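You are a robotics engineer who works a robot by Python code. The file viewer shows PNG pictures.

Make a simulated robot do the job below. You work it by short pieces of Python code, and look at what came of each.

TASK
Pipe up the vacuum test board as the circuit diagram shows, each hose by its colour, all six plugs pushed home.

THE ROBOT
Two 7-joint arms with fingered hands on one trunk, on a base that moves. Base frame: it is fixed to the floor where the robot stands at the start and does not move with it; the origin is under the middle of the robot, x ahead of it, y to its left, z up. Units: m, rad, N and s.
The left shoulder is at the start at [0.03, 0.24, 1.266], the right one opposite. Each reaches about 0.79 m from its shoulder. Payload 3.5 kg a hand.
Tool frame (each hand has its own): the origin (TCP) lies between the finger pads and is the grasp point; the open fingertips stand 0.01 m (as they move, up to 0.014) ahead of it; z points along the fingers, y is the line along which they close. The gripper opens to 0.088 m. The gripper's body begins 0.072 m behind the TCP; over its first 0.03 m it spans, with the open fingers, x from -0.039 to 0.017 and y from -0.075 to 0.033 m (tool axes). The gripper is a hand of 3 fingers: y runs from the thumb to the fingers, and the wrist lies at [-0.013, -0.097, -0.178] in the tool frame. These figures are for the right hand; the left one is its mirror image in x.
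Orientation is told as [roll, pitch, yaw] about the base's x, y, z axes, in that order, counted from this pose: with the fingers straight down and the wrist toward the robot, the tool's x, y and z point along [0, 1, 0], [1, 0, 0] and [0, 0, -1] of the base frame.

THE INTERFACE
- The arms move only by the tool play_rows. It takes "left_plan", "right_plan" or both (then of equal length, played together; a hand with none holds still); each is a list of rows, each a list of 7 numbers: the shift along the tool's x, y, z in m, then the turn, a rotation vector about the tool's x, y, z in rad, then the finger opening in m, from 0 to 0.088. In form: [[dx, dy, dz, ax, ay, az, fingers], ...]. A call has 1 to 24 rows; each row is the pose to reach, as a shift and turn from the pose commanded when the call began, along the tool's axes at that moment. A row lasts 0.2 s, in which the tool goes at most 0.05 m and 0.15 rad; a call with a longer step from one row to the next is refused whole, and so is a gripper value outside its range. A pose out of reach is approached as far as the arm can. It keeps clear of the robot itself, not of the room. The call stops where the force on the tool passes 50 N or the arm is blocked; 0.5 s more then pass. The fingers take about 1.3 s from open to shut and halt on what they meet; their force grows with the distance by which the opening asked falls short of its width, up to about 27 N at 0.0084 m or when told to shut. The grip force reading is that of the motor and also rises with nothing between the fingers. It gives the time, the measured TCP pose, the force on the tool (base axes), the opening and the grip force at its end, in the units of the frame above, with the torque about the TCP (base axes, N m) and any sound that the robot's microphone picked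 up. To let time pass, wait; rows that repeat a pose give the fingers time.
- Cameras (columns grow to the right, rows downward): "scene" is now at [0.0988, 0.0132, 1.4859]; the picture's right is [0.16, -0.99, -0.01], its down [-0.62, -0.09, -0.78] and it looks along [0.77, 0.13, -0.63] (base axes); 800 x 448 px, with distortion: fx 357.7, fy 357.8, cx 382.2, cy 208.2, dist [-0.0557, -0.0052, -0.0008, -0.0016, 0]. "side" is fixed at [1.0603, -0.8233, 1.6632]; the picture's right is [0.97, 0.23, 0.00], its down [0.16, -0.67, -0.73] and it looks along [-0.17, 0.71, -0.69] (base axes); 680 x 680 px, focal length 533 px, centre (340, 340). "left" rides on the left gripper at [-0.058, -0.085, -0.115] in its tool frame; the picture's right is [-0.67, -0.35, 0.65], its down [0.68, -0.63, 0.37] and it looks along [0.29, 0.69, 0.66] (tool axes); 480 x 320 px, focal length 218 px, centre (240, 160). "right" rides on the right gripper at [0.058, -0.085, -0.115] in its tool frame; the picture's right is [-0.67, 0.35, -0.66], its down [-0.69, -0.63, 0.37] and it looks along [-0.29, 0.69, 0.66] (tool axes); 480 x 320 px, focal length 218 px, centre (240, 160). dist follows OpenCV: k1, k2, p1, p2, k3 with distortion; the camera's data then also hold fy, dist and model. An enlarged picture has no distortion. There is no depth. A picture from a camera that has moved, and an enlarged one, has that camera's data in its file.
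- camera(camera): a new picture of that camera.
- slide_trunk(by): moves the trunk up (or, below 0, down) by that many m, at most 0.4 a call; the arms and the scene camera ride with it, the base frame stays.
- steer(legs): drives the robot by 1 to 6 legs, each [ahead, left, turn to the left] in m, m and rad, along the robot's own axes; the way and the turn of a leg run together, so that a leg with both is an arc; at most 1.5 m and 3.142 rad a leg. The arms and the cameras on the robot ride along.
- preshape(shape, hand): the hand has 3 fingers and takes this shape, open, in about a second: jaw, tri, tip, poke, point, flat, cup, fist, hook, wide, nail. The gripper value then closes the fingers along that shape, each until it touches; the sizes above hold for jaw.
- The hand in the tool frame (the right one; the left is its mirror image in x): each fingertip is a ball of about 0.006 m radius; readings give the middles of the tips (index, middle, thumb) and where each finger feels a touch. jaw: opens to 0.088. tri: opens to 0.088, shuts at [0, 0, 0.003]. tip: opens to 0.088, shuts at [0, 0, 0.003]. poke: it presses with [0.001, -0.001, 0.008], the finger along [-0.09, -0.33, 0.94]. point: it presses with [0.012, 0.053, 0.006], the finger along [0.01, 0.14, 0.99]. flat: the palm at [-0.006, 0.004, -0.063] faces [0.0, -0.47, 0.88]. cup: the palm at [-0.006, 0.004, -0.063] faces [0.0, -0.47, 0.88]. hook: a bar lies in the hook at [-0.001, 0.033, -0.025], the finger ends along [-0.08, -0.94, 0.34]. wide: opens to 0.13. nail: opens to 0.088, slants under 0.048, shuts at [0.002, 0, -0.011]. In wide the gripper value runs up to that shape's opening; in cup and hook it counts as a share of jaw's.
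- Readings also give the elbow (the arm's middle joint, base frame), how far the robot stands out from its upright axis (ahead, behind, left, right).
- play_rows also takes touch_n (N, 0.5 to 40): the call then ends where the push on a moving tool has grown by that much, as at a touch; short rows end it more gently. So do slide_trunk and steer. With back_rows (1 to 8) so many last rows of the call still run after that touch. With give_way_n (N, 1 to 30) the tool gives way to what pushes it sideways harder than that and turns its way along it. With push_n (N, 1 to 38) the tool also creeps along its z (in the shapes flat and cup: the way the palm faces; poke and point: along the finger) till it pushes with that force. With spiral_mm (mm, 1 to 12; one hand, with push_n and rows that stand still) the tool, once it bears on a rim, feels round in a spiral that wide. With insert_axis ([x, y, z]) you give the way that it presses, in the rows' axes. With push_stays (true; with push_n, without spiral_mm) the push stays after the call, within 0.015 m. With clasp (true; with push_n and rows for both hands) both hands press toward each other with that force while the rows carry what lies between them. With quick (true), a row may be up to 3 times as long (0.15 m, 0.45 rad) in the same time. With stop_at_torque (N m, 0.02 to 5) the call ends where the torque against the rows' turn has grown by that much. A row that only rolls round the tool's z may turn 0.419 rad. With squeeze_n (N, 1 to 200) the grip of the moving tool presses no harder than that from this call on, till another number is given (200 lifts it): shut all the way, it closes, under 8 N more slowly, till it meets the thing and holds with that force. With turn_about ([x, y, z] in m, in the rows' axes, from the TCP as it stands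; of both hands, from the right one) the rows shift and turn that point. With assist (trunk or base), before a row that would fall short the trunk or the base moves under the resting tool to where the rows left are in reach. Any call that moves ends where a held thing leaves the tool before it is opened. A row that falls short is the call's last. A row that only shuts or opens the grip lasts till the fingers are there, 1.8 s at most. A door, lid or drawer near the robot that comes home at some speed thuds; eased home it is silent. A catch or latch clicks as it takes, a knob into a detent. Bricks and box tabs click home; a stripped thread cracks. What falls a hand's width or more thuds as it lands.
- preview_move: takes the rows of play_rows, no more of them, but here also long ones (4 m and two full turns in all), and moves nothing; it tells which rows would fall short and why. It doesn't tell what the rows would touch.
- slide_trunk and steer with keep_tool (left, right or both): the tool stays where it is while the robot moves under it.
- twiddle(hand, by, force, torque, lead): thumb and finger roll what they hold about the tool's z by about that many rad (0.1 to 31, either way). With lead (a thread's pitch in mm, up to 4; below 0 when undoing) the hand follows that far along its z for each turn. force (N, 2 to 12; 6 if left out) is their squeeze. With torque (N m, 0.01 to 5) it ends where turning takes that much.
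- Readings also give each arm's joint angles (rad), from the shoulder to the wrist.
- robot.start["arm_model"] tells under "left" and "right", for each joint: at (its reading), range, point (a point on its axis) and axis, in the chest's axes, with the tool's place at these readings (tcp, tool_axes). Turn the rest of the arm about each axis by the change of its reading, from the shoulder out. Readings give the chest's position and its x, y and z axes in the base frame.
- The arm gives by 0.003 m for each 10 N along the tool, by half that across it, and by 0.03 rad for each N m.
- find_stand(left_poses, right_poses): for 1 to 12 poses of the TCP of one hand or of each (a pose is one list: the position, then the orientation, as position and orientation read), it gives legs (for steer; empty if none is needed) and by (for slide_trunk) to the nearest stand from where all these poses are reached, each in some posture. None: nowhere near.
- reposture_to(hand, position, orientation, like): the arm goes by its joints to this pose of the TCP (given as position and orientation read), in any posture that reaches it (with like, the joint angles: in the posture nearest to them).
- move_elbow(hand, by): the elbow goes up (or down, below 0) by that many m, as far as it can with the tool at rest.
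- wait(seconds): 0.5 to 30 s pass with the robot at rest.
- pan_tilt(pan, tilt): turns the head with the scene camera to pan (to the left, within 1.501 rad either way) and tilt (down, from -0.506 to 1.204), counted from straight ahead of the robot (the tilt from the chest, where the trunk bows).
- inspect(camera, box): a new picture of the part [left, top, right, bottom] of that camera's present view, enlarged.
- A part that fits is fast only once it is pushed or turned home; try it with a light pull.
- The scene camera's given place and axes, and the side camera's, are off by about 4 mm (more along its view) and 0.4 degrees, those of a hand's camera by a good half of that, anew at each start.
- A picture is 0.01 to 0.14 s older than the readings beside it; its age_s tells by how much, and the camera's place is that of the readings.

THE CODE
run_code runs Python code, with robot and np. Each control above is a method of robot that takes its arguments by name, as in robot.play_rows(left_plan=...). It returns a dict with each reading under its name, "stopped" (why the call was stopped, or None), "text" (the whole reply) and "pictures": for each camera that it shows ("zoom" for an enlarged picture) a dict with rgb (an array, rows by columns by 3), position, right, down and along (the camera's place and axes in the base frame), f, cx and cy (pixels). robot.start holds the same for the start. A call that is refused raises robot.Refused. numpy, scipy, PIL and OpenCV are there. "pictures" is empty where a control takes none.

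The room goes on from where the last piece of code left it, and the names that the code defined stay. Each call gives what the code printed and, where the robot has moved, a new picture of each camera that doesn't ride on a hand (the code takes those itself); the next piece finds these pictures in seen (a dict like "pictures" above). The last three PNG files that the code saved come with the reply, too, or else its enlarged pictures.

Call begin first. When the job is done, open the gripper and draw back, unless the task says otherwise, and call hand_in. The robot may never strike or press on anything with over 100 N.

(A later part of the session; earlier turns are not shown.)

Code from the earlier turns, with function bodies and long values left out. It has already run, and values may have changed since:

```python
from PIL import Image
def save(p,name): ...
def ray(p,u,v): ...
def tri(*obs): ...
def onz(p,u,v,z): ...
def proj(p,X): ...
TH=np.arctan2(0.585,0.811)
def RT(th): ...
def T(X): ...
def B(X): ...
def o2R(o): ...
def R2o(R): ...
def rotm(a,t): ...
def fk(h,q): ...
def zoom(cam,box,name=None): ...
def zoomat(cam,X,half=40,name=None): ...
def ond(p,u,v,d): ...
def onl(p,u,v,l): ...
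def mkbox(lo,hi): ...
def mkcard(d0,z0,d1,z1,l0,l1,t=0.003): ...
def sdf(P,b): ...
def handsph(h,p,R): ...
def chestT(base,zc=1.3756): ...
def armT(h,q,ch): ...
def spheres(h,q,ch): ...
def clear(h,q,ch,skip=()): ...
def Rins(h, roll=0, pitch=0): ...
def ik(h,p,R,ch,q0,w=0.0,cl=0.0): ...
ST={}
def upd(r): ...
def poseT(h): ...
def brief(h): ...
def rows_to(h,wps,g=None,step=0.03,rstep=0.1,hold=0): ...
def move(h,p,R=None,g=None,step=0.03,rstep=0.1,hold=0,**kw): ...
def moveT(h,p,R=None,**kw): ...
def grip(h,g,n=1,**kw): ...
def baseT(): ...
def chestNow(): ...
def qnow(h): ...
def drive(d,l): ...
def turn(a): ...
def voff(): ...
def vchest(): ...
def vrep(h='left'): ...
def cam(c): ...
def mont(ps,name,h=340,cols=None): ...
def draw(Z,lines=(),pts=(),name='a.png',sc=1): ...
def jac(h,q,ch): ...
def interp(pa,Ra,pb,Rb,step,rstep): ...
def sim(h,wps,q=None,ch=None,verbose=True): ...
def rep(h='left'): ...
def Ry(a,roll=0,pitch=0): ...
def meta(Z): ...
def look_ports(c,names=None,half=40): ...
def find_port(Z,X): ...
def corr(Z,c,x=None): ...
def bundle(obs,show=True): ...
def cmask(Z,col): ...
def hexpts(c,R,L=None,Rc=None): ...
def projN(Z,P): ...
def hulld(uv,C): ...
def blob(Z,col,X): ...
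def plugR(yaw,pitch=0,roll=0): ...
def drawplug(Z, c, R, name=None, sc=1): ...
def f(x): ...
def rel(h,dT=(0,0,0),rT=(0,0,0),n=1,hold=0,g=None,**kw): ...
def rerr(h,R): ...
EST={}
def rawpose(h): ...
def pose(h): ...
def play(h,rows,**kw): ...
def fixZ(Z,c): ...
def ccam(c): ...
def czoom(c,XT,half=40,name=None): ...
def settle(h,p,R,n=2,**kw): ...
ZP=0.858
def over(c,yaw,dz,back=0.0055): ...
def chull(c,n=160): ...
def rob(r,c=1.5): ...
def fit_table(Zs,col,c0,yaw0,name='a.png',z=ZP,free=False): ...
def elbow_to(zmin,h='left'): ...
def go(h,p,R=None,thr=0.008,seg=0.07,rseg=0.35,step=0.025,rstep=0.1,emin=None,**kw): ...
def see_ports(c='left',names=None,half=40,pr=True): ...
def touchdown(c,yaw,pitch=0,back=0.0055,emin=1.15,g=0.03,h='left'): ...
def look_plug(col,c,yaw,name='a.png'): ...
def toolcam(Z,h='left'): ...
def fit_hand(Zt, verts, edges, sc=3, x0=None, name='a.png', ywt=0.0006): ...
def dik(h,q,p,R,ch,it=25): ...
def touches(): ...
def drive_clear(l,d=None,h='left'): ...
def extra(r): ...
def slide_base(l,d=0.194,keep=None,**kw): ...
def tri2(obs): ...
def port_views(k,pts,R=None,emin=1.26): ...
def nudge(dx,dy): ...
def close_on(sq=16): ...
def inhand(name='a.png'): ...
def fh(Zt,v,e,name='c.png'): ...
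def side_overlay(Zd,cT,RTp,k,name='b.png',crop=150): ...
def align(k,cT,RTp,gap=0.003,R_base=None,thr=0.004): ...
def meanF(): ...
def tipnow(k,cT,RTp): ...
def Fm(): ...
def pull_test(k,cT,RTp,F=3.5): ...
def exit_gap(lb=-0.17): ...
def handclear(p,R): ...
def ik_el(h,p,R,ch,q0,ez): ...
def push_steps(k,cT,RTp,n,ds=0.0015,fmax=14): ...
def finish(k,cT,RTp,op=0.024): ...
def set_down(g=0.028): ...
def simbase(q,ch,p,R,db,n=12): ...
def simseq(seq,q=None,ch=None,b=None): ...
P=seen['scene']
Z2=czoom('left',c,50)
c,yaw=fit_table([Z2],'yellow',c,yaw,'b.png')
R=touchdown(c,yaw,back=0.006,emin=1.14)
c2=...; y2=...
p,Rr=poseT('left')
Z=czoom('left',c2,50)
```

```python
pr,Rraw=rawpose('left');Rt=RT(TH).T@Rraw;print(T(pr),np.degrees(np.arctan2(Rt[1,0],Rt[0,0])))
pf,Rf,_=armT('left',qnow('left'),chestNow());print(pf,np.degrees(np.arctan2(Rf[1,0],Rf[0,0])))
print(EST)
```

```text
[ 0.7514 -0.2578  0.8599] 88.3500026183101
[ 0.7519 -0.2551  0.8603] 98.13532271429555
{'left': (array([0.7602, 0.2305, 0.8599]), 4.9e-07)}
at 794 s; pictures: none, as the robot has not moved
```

```python
print(TH,ST['left_orientation'])
r=upd(robot.wait(seconds=0.5));print(r['text'])
print(ST['left_orientation'])
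pr,Rraw=rawpose('left');Rt=RT(TH).T@Rraw;print(T(pr),np.degrees(np.arctan2(Rt[1,0],Rt[0,0])))
pf,Rf,_=armT('left',qnow('left'),chestNow());print(pf,np.degrees(np.arctan2(Rf[1,0],Rf[0,0])))
```

```text
0.6248995338430458 [0.0, -0.009, 0.767]
time: 794.0
left_position: [0.7601, 0.2305, 0.86]
left_orientation: [0.0, -0.011, 0.767]
left_force: [0.4, -0.3, 1.3]
left_mean force: [-0.42, -0.2, 1.1]
left_torque: [-0.01, 0.03, -0.02]
left_gripper_width: 0.0296
left_grip_force: 0.1
left_shape: jaw
left_fingertips: [[-0.0048, 0.0211, 0.0021], [0.0098, 0.0207, 0.0037], [-0.0002, -0.022, 0.0022]]
left_touch: [-, -, [-0.003, -0.0248, 0.011]]
left_joint angles: [-0.133, 0.714, 0.009, 1.339, 0.524, -1.553, 2.166]
left_elbow: [0.4713, 0.3382, 1.1419]
right_position: [0.0092, -0.2838, 0.9516]
right_orientation: [-0.001, 0.002, -0.952]
right_force: [0.1, -0.4, 0.5]
right_mean force: [0.01, 0.13, 0.2]
right_torque: [0.01, 0.0, 0.01]
right_gripper_width: 0.0877
right_grip_force: 0.0
right_shape: jaw
right_fingertips: [[0.0055, 0.049, 0.002], [-0.0086, 0.0495, 0.0033], [-0.0003, -0.0498, 0.0013]]
right_joint angles: [-0.562, 0.614, -0.176, 2.311, 0.511, -1.164, 0.754]
right_elbow: [-0.2882, -0.045, 1.1528]
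trunk travel left (down, up): [-0.443, 0.011]
robot x, y, heading: [0.1123, 0.084, -0.951]
stands out: [0.348, 0.258, 0.662, 0.471]
chest position: [0.0965, 0.1092, 1.3678]
chest axes: [[0.5806, -0.8142, -0.0002], [0.8142, 0.5806, -0.0003], [0.0004, 0.0, 1.0]]
head pan, tilt: [0.949, 0.85]
[0.0, -0.011, 0.767]
[ 0.7513 -0.2577  0.86  ] 88.34985589539497
[ 0.7521 -0.2551  0.8605] 98.11869488859237
at 794 s; pictures: scene, side
```

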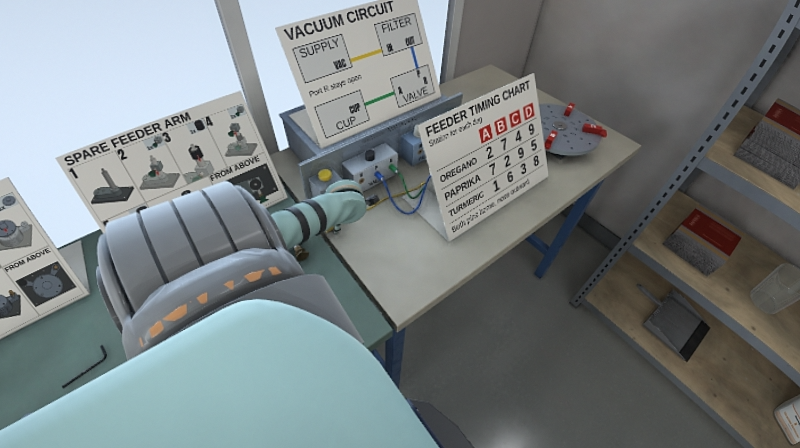

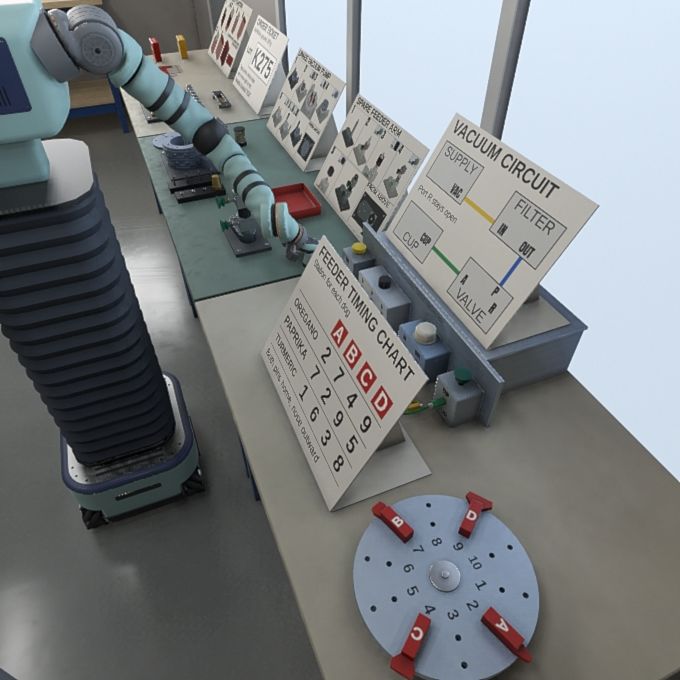

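```python
R0=np.array([[0,1,0],[1,0,0],[0,0,-1.]])
import types,dis
def gl(code):
    s={i.argval for i in dis.get_instructions(code) if i.opname=='LOAD_GLOBAL'}
    for k_ in code.co_consts:
        if isinstance(k_,types.CodeType): s|=gl(k_)
    return s
used={}
for n_,f_ in list(globals().items()):
    if isinstance(f_,types.FunctionType) and f_.__globals__ is globals():
        for g_ in gl(f_.__code__):
            if g_ in globals() and not callable(globals()[g_]) and not isinstance(globals()[g_],types.ModuleType): used.setdefault(g_,[]).append(n_)
for g_,fs in used.items(): print(g_,fs[:6])
p,Rr=poseT('left');print(p,np.degrees(np.arctan2(Rr[1,0],Rr[0,0])),Rr.round(3))
```

```text
TH ['T', 'B', 'ond', 'onl', 'poseT', 'moveT']
R0 ['o2R', 'R2o']
AMn ['fk', 'ik', 'dik']
robot ['zoom', 'zoomat', 'play', 'drive', 'turn', 'cam']
HS ['handsph']
HN ['spheres', 'handclear']
OB ['clear', 'handclear']
ST ['upd', 'brief', 'baseT', 'chestNow', 'qnow', 'vrep']
EST ['pose', 'play', 'slide_base']
GR ['rows_to', 'play', 'rel']
VB ['voff']
OBS ['look_ports']
THUMBS ['look_ports']
PP ['look_ports', 'bundle', 'see_ports', 'port_views', 'side_overlay', 'align']
CAL ['corr', 'bundle']
PORT ['bundle']
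names ['bundle']
PL ['hexpts', 'drawplug', 'fit_hand', 'align', 'tipnow']
NRM ['align', 'push_steps', 'pull_test', 'finish']
[ 0.7514 -0.2578  0.8599] 98.14175697763507 [[-0.142  0.99   0.011]
 [ 0.99   0.142  0.002]
 [-0.     0.011 -1.   ]]
at 794 s; pictures: none, as the robot has not moved
```

```python
rel('left',(0,0,0.004),n=2)
moveT('left',over(c,yaw,0.007,0.006),Ry(yaw),rstep=0.05);moveT('left',over(c,yaw,0.007,0.006),Ry(yaw))
r=moveT('left',over(c,yaw,-0.005,0.006),Ry(yaw),step=0.0015,touch_n=2);rep()
c2,y2=look_plug('yellow',c,yaw,'a.png')
p,Rr=poseT('left');print(np.degrees(np.arctan2(Rr[1,0],Rr[0,0])))
```

```text
> stopped in row 6 (left hand): the force on the tool changed by as much as was asked; the commanded pose now lies on the row's line, as far along as the tool got
t=798.3 left pT=[ 0.7504 -0.2577  0.8607] elbowT=[0.5907 0.0155 1.1527] F_T=[-0.6 -1.   1.3] w=0.0297 gf=0.1 q=[-0.18  0.76 -0.03  1.38  0.51 -1.41  2.03] stop=stopped in row 6 (left hand): the force on the tool changed by as much as was asked; the commanded pose now lies on the row's line, as far along as the tool got
   clear [(0.024, 'boxes', 'fing'), (0.025, 'feeder', 'fore4'), (0.03, 'table', 'fing')]
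plug yellow [ 0.7512 -0.2607] yaw 88.1 roll,dz,pitch [-0.0447 -0.      0.0001] med 1.37
table 0.8509 plug centre in tool [-0.0029  0.0008  0.0028]
88.34406408937717
at 798 s; pictures: scene, side, a.png
```

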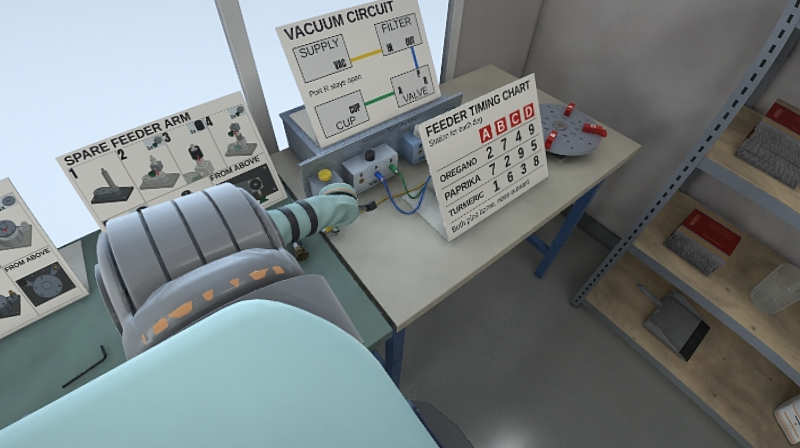

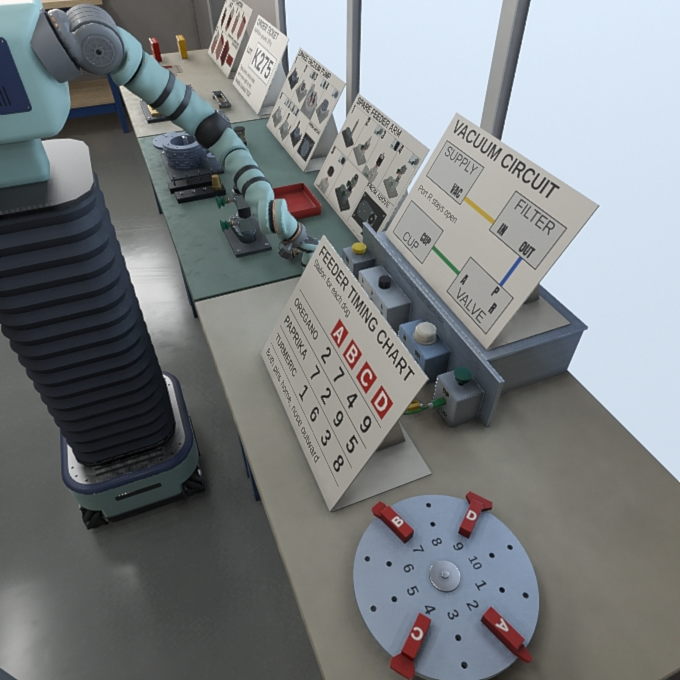

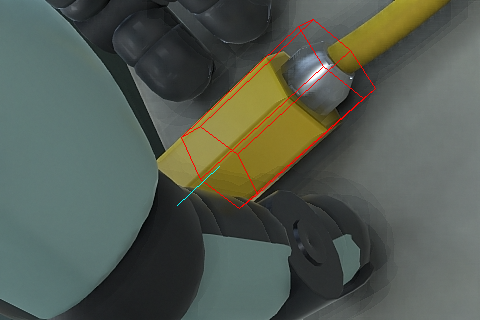

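```python
Zt=inhand('b.png')
```

```text
at 798 s; pictures: b.png
```

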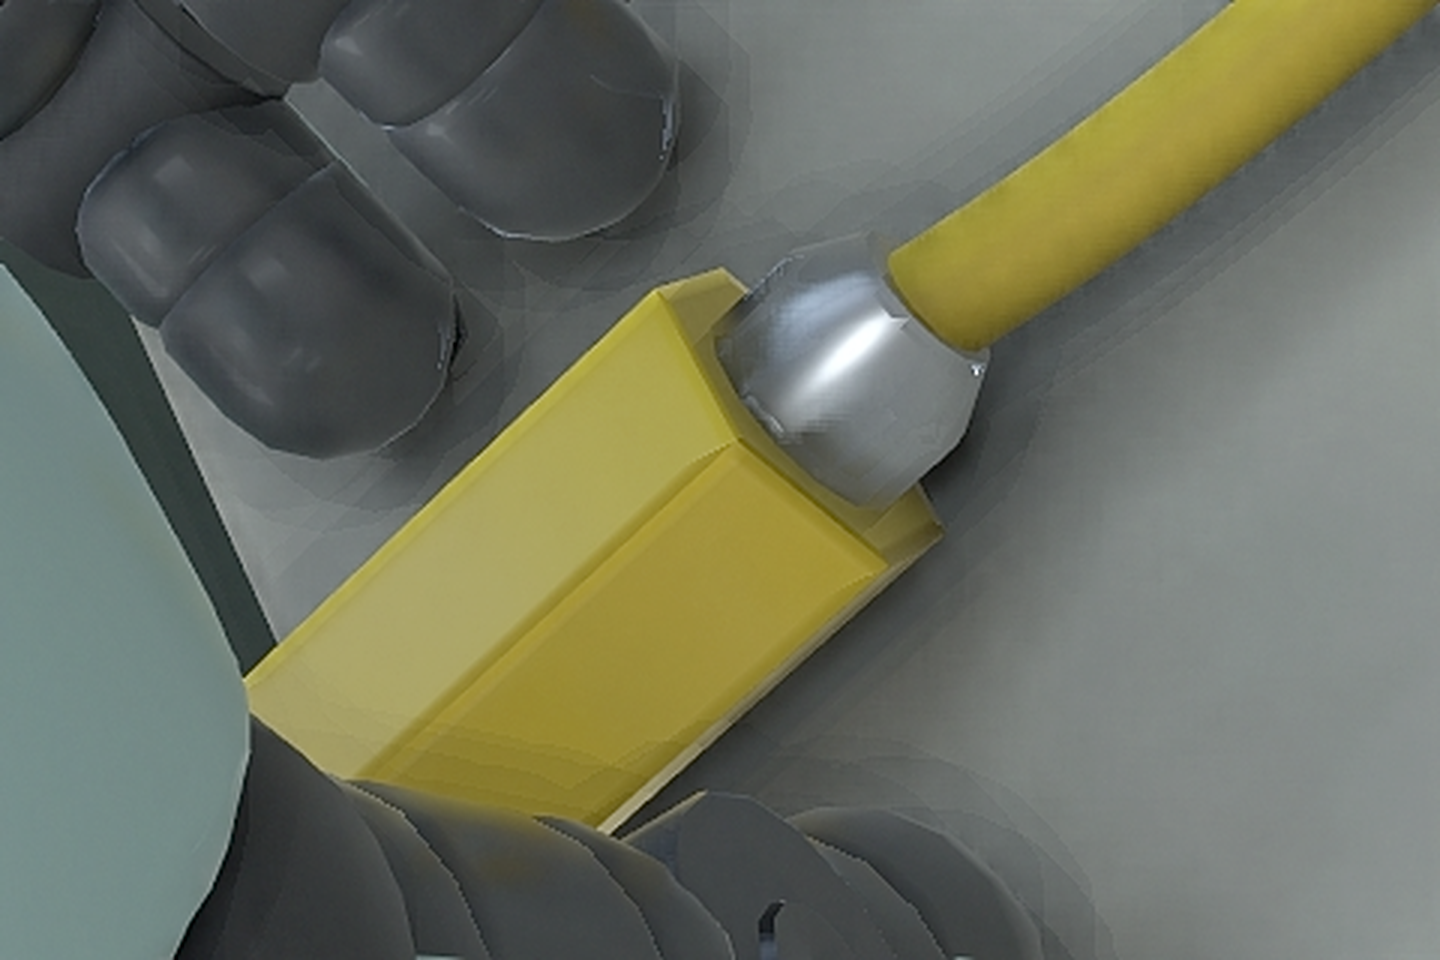

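```python
cT,RTp=fh(Zt,[(722,268),(657,291),(737,438),(886,567),(945,535)],{1:(247,682),2:(360,778),3:(597,824),4:(612,835)},'c.png')
dx,dy=cT[0]-0.0058,cT[1]
print(dx,dy)
if max(abs(dx),abs(dy))<0.003:
    if max(abs(dx),abs(dy))>0.0007: nudge(dx,dy)
    close_on(16);Zt=inhand('b.png')
```

```text
centre [0.0041 0.0004 0.0025] yaw,pitch,roll [-0.1  0.3  2. ] tip [0.0271 0.0003 0.0024] res [ 1.4  1.5 -0.4 -0.8 -1.2 -0.4 -0.4 -0.8  0.5  0.1  2.3 -2.5  0.2 -0.2  1.3]
-0.0017040129517335327 0.00036833543079284624
  > stopped in row 1 (left hand): the held thing left the tool; the commanded pose is now the measured one
   tips [[-0.0051, 0.01, 0.004], [0.0103, 0.0114, 0.0027], [0.0005, -0.0126, 0.0025]] touch [[-0.0056, 0.0069, 0.0022], [0.0099, 0.0068, 0.0021], [-0.0001, -0.0074, 0.0027]]
   w 0.0112 16.1
at 804 s; pictures: scene, side, c.png, b.png
```

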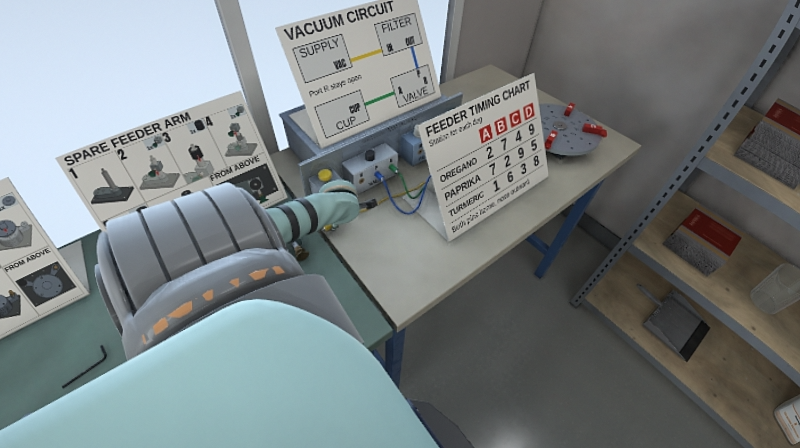

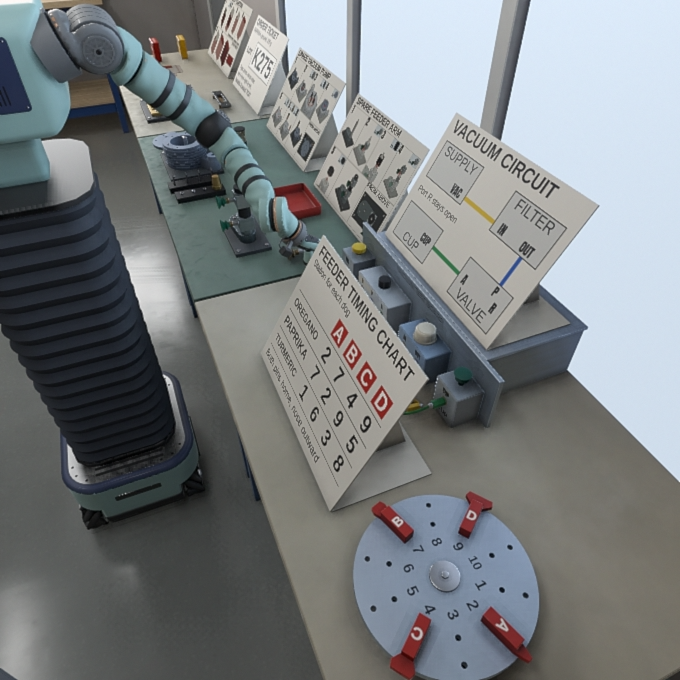

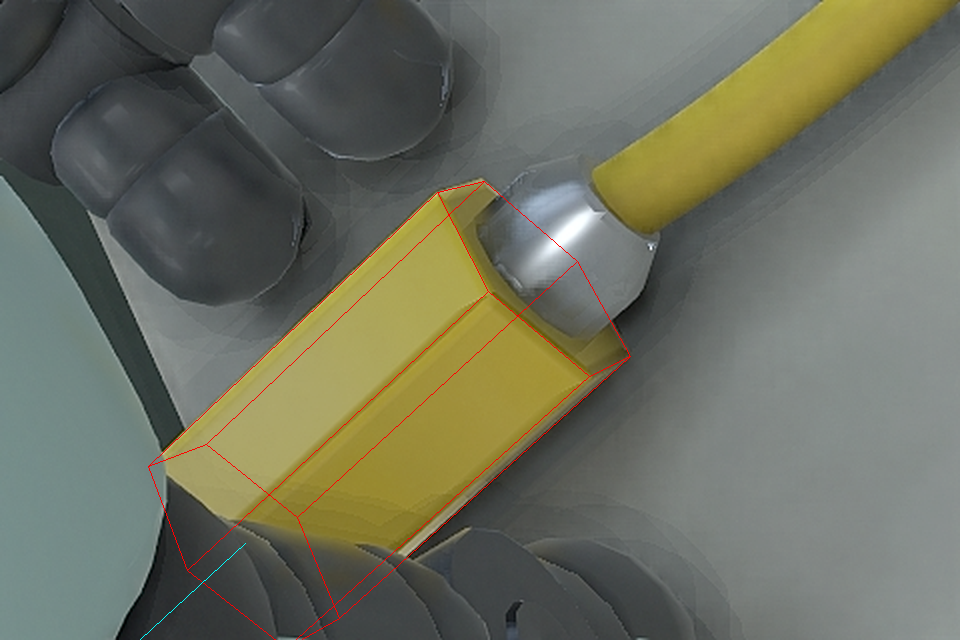

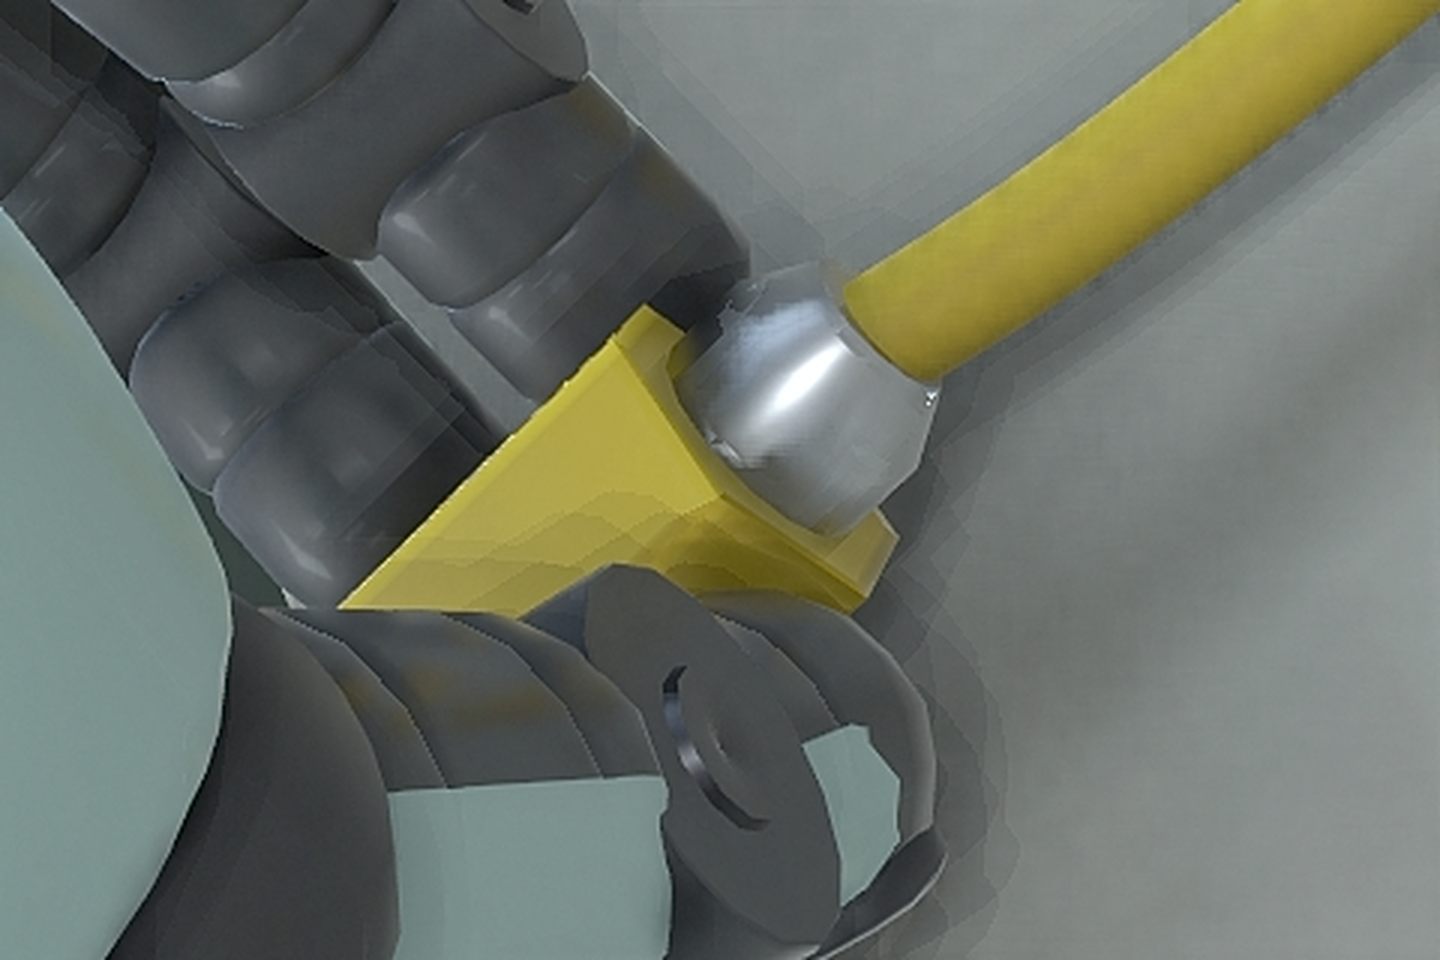

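```python
ok=go('left',(0.748,-0.245,0.915),Ry(88),emin=1.15) and go('left',(0.75,-0.19,1.0),Ry(80),touch_n=3)
touches()
Z=czoom('scene',(0.72,-0.5,0.87),70,'a.png')
P=ccam('left');Image.fromarray(P['rgb']).resize((960,640)).save('b.png')
```

```text
t=805.1 left pT=[ 0.7479 -0.245   0.9152] elbowT=[0.5993 0.047  1.1645] F_T=[-0.   0.3  0.1] w=0.0099 gf=16.0 q=[-0.3   0.8   0.1   1.62  0.63 -1.6   2.04] stop=None
   clear [(0.038, 'boxes', 'fing'), (0.051, 'feeder', 'fore4'), (0.053, 'knobs', 'fing')]
t=810.3 left pT=[ 0.7498 -0.1894  1.0001] elbowT=[0.6202 0.1187 1.2306] F_T=[-0.1 -0.1 -0.4] w=0.0096 gf=16.0 q=[-0.64  0.94  0.32  1.97  0.84 -1.61  1.95] stop=None
   clear [(0.092, 'feeder', 'thumb'), (0.108, 'board', 'fing'), (0.119, 'knobs', 'fing')]
   tips [[-0.0051, 0.0095, 0.0026], [0.0089, 0.0098, 0.0035], [-0.0011, -0.0113, 0.002]] touch [[-0.0061, 0.0068, 0.002], [0.0086, 0.006, 0.0021], [-0.0003, -0.0087, 0.0024]]
at 810 s; pictures: scene, side, a.png, b.png
```

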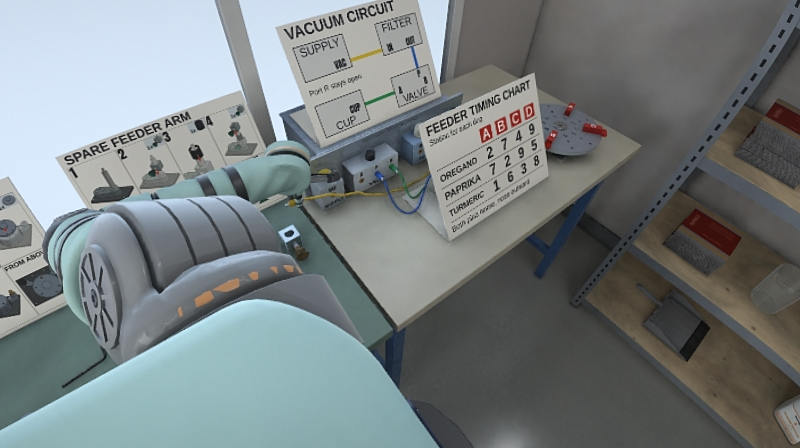

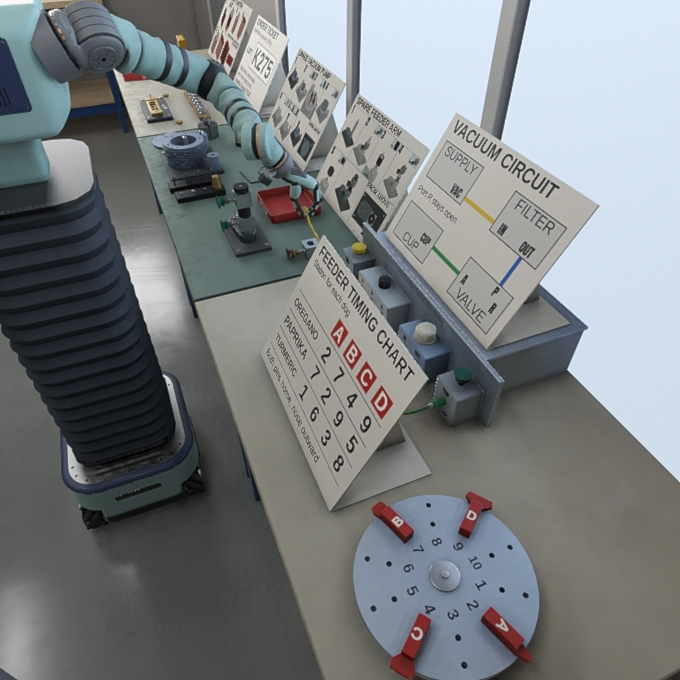

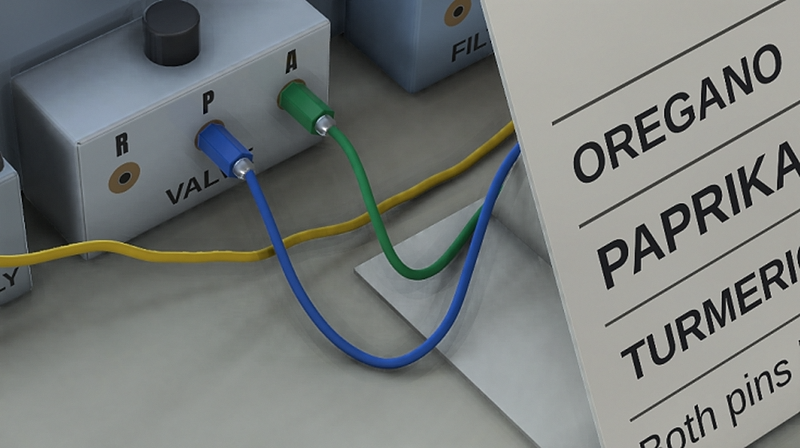

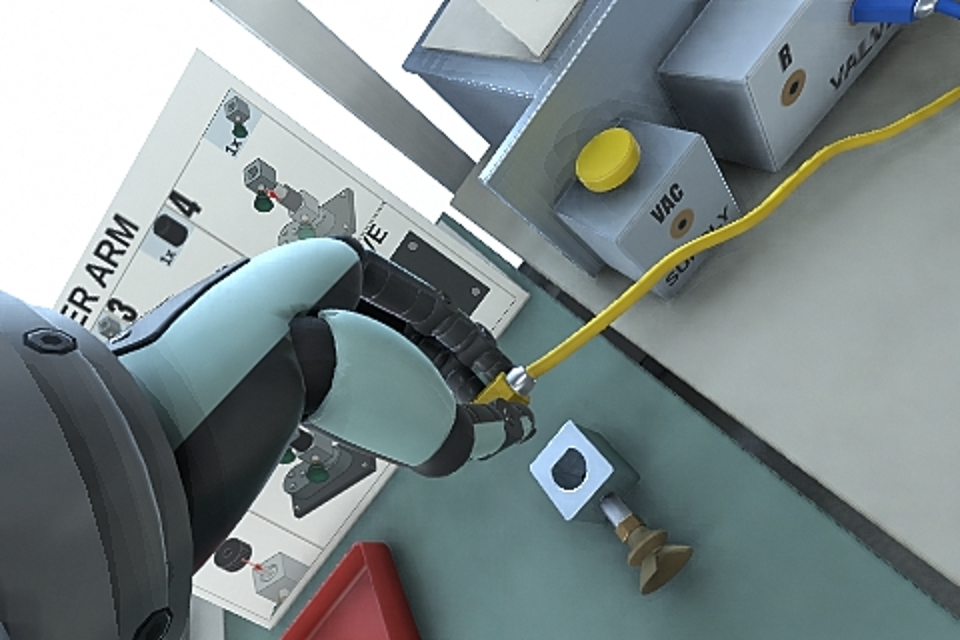

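```python
r=slide_base(0.07,d=0.14,touch_n=3)
ok=bool(r) and not r['stopped'] and go('left',(0.757,-0.11,1.07),Ry(74),touch_n=3)
touches()
Z=czoom('scene',(0.72,-0.5,0.87),70,'a.png')
```

```text
base [ 0.1371  0.068  -1.5729] None
t=815.8 left pT=[ 0.7572 -0.1099  1.0701] elbowT=[0.6298 0.2112 1.2709] F_T=[ 0.5  0.3 -0.1] w=0.0096 gf=16.1 q=[-0.8   1.    0.57  2.09  1.03 -1.6   1.8 ] stop=None
   clear [(0.093, 'feeder', 'thumb'), (0.191, 'board', 'fing'), (0.203, 'part', 'fing')]
   tips [[-0.0051, 0.0095, 0.0026], [0.0094, 0.01, 0.0031], [0.0002, -0.011, 0.0022]] touch [[-0.0048, 0.0076, 0.0015], [0.0087, 0.0066, 0.0021], [0.0006, -0.0079, 0.0028]]
at 816 s; pictures: scene, side, a.png
```

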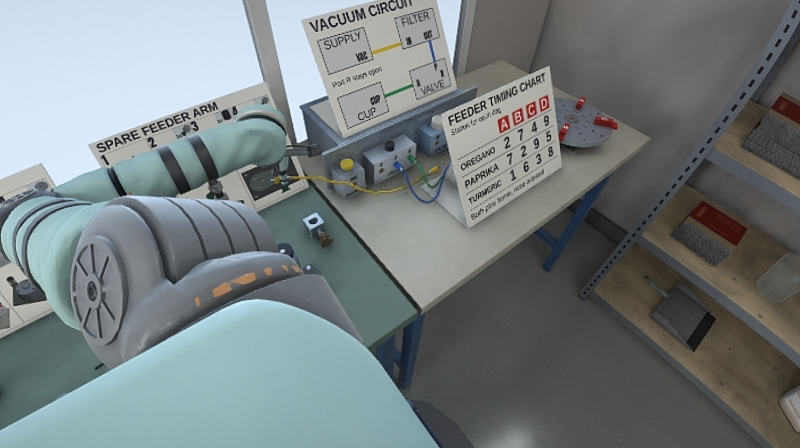

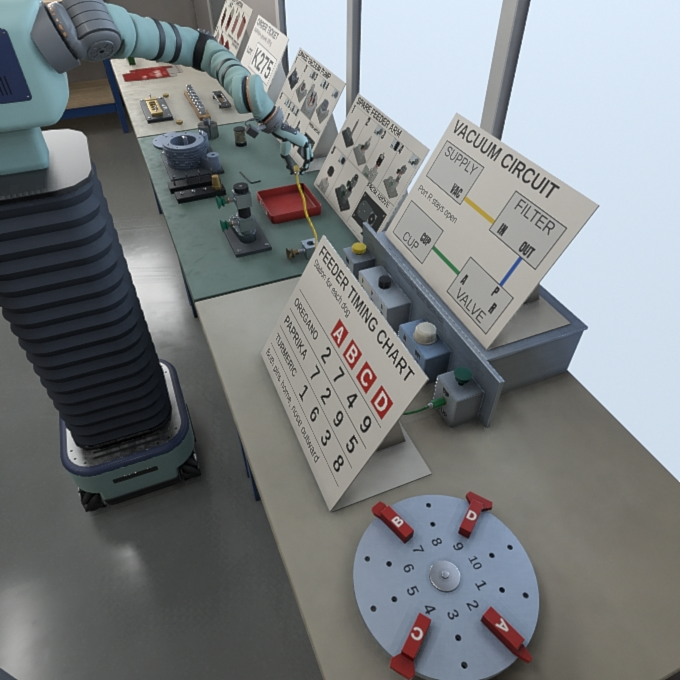

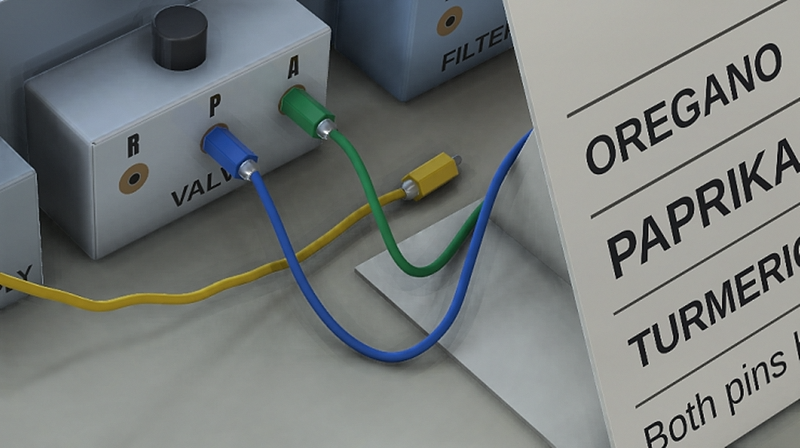

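```python
Zs=Z
print(T(onz(Z,435,172,ZP)))
r=slide_base(0.135,d=0.14,touch_n=3)
Z=czoom('scene',(0.72,-0.46,0.87),70,'a.png')
ok=bool(r) and not r['stopped'] and go('left',(0.76,-0.045,1.16),Ry(70),touch_n=3)
touches()
Z=czoom('scene',(0.72,-0.42,0.87),70,'b.png')
```

```text
[ 0.7558 -0.5473  0.858 ]
base [ 0.1441  0.1344 -1.5789] None
t=823.1 left pT=[ 0.7597 -0.0448  1.1594] elbowT=[0.635  0.2835 1.3024] F_T=[-0.2  0.1 -0.2] w=0.0089 gf=15.8 q=[-0.87  1.06  0.86  2.17  1.32 -1.77  1.74] stop=None
   clear [(0.177, 'feeder', 'thumb'), (0.25, 'card2', 'fing'), (0.291, 'board', 'fing')]
   tips [[-0.0051, 0.0095, 0.0026], [0.0086, 0.0099, 0.0029], [-0.0015, -0.0114, 0.0021]] touch [[-0.0051, 0.0076, 0.0027], [0.0086, 0.0064, 0.0016], [-0.001, -0.0066, 0.0033]]
at 823 s; pictures: scene, side, a.png, b.png
```

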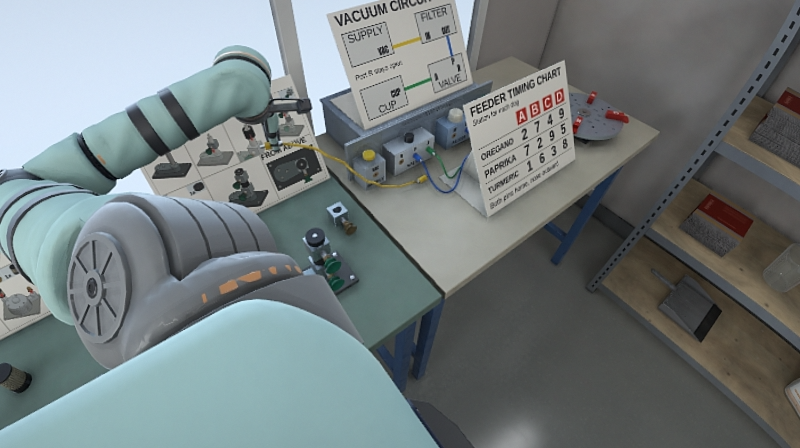

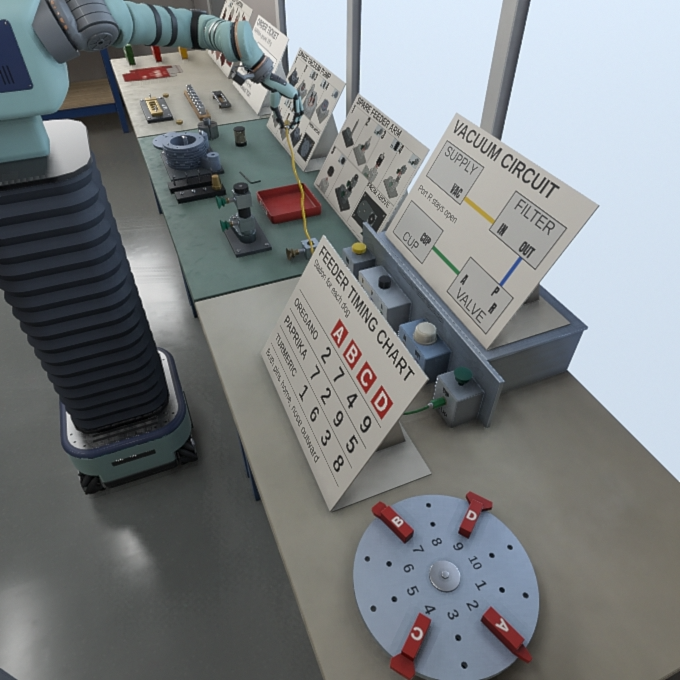

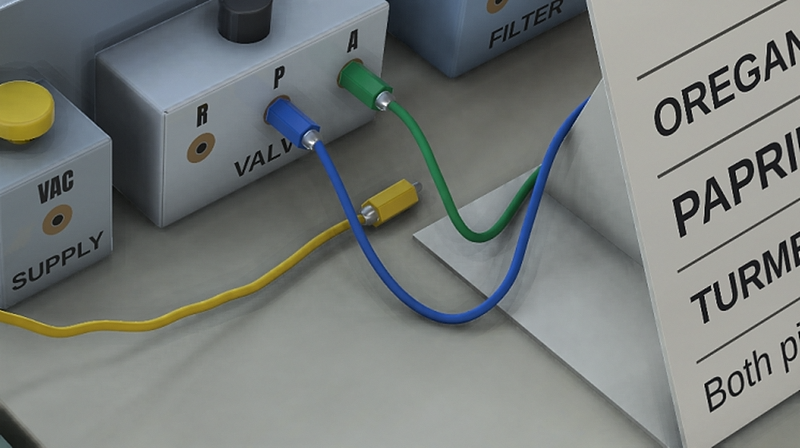

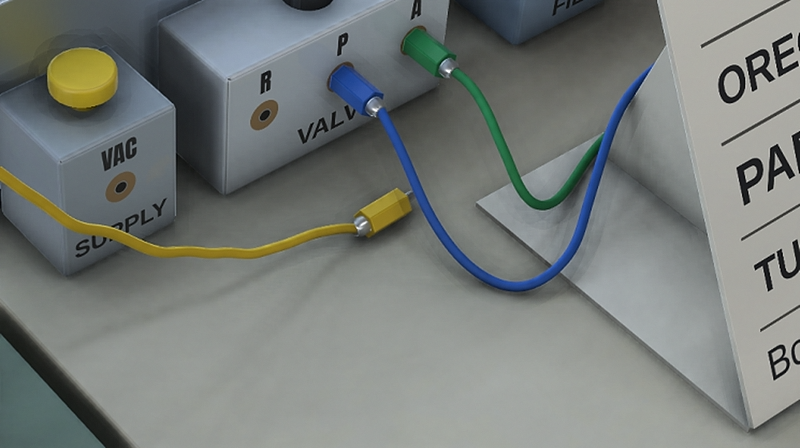

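```python
print(T(onz(Z,385,211,ZP)))
r=slide_base(0.075,d=-0.10)
r=slide_base(0.04,d=-0.26)
rep();touches()
Z=czoom('side',(0.66,-0.33,0.87),70,'a.png')
Z=czoom('scene',(0.66,-0.35,0.87),70,'b.png')
```

```text
[ 0.7491 -0.4257  0.858 ]
base [-0.0979  0.0736 -1.5719] None
base [-0.2635  0.0421 -1.5769] None
t=827.3 left pT=[ 0.3575 -0.1383  1.1558] elbowT=[0.2308 0.1866 1.3042] F_T=[ 0.4 -0.1  0.7] w=0.01 gf=16.3 q=[-0.87  1.06  0.86  2.17  1.32 -1.77  1.74] stop=None
   clear [(0.236, 'feeder', 'fing'), (0.328, 'table', 'fing'), (0.41, 'part', 'fing')]
   tips [[-0.0051, 0.0095, 0.0026], [0.0093, 0.0104, 0.0028], [0.0002, -0.0117, 0.0016]] touch [[-0.0046, 0.0064, 0.0032], [0.009, 0.0067, 0.0023], [-0.0003, -0.0068, 0.0028]]
at 828 s; pictures: scene, side, a.png, b.png
```

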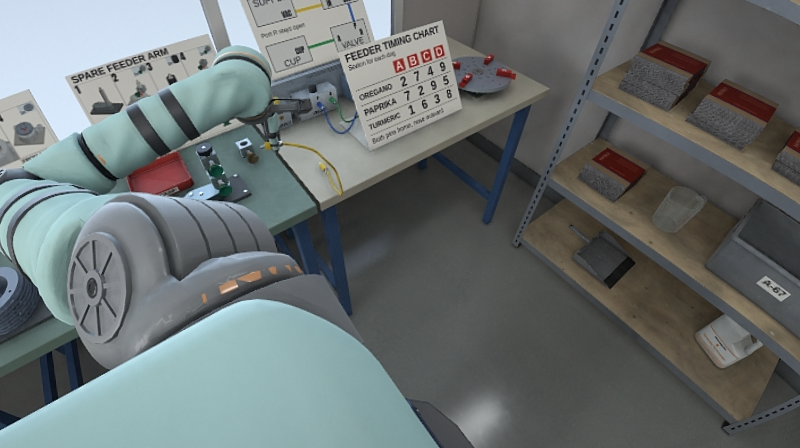

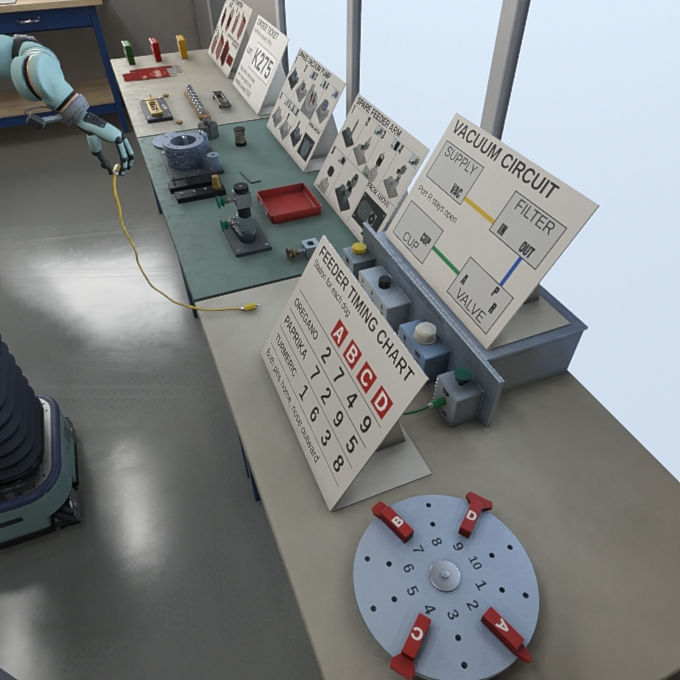

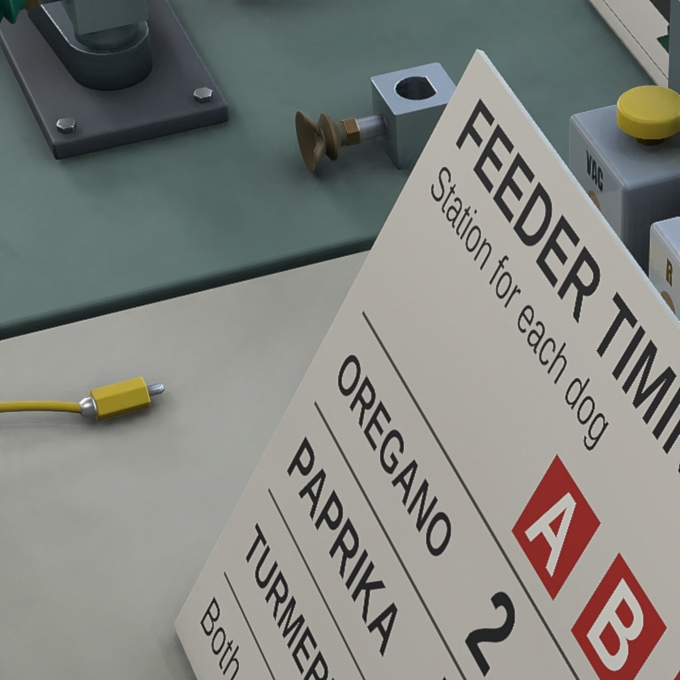

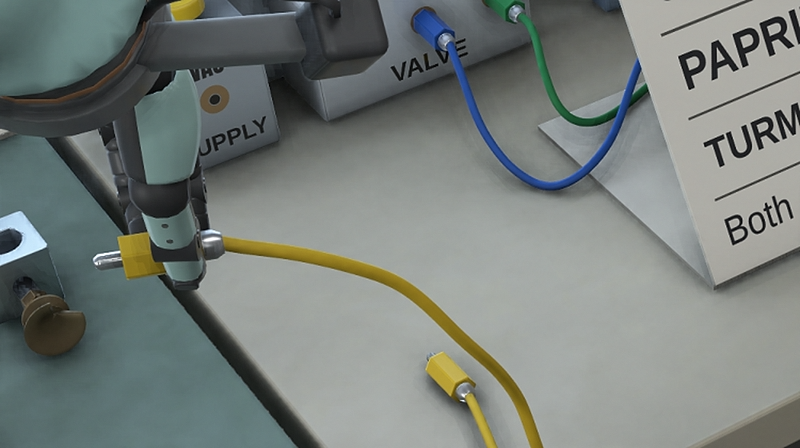

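```python
S=seen['side'];print(T(onz(corr(S,'side'),249,307,ZP)))
r=slide_base(0.035,d=-0.15)
ok=go('left',(0.53,-0.15,1.10),Ry(60))
r=slide_base(0.0,d=-0.04)
rep();touches()
Z=czoom('side',(0.56,-0.25,0.90),90,'a.png')
```

```text
[ 0.5552 -0.3145  0.858 ]
base [-0.148   0.0351 -1.5789] None
t=831.9 left pT=[ 0.5303 -0.1494  1.0996] elbowT=[0.3369 0.1709 1.2657] F_T=[-0.  -0.6 -0.3] w=0.0098 gf=15.2 q=[-0.75  0.98  0.74  1.86  1.16 -1.4   1.21] stop=None
   clear [(0.122, 'feeder', 'fing'), (0.261, 'part', 'fing'), (0.27, 'table', 'fing')]
base [-0.0403  0.0011 -1.5759] None
t=833.7 left pT=[ 0.6428 -0.1833  1.0971] elbowT=[0.4441 0.1367 1.2684] F_T=[ 0.7  0.4 -0.7] w=0.0096 gf=16.1 q=[-0.75  0.98  0.75  1.86  1.16 -1.4   1.21] stop=None
   clear [(0.133, 'feeder', 'thumb'), (0.23, 'part', 'fing'), (0.231, 'knobs', 'fing')]
   tips [[-0.0051, 0.0095, 0.0026], [0.0082, 0.0106, 0.0031], [0.0002, -0.0117, 0.0016]] touch [[-0.0043, 0.0072, 0.0022], [0.0091, 0.0072, 0.002], [0.0003, -0.0076, 0.0027]]
at 834 s; pictures: scene, side, a.png
```

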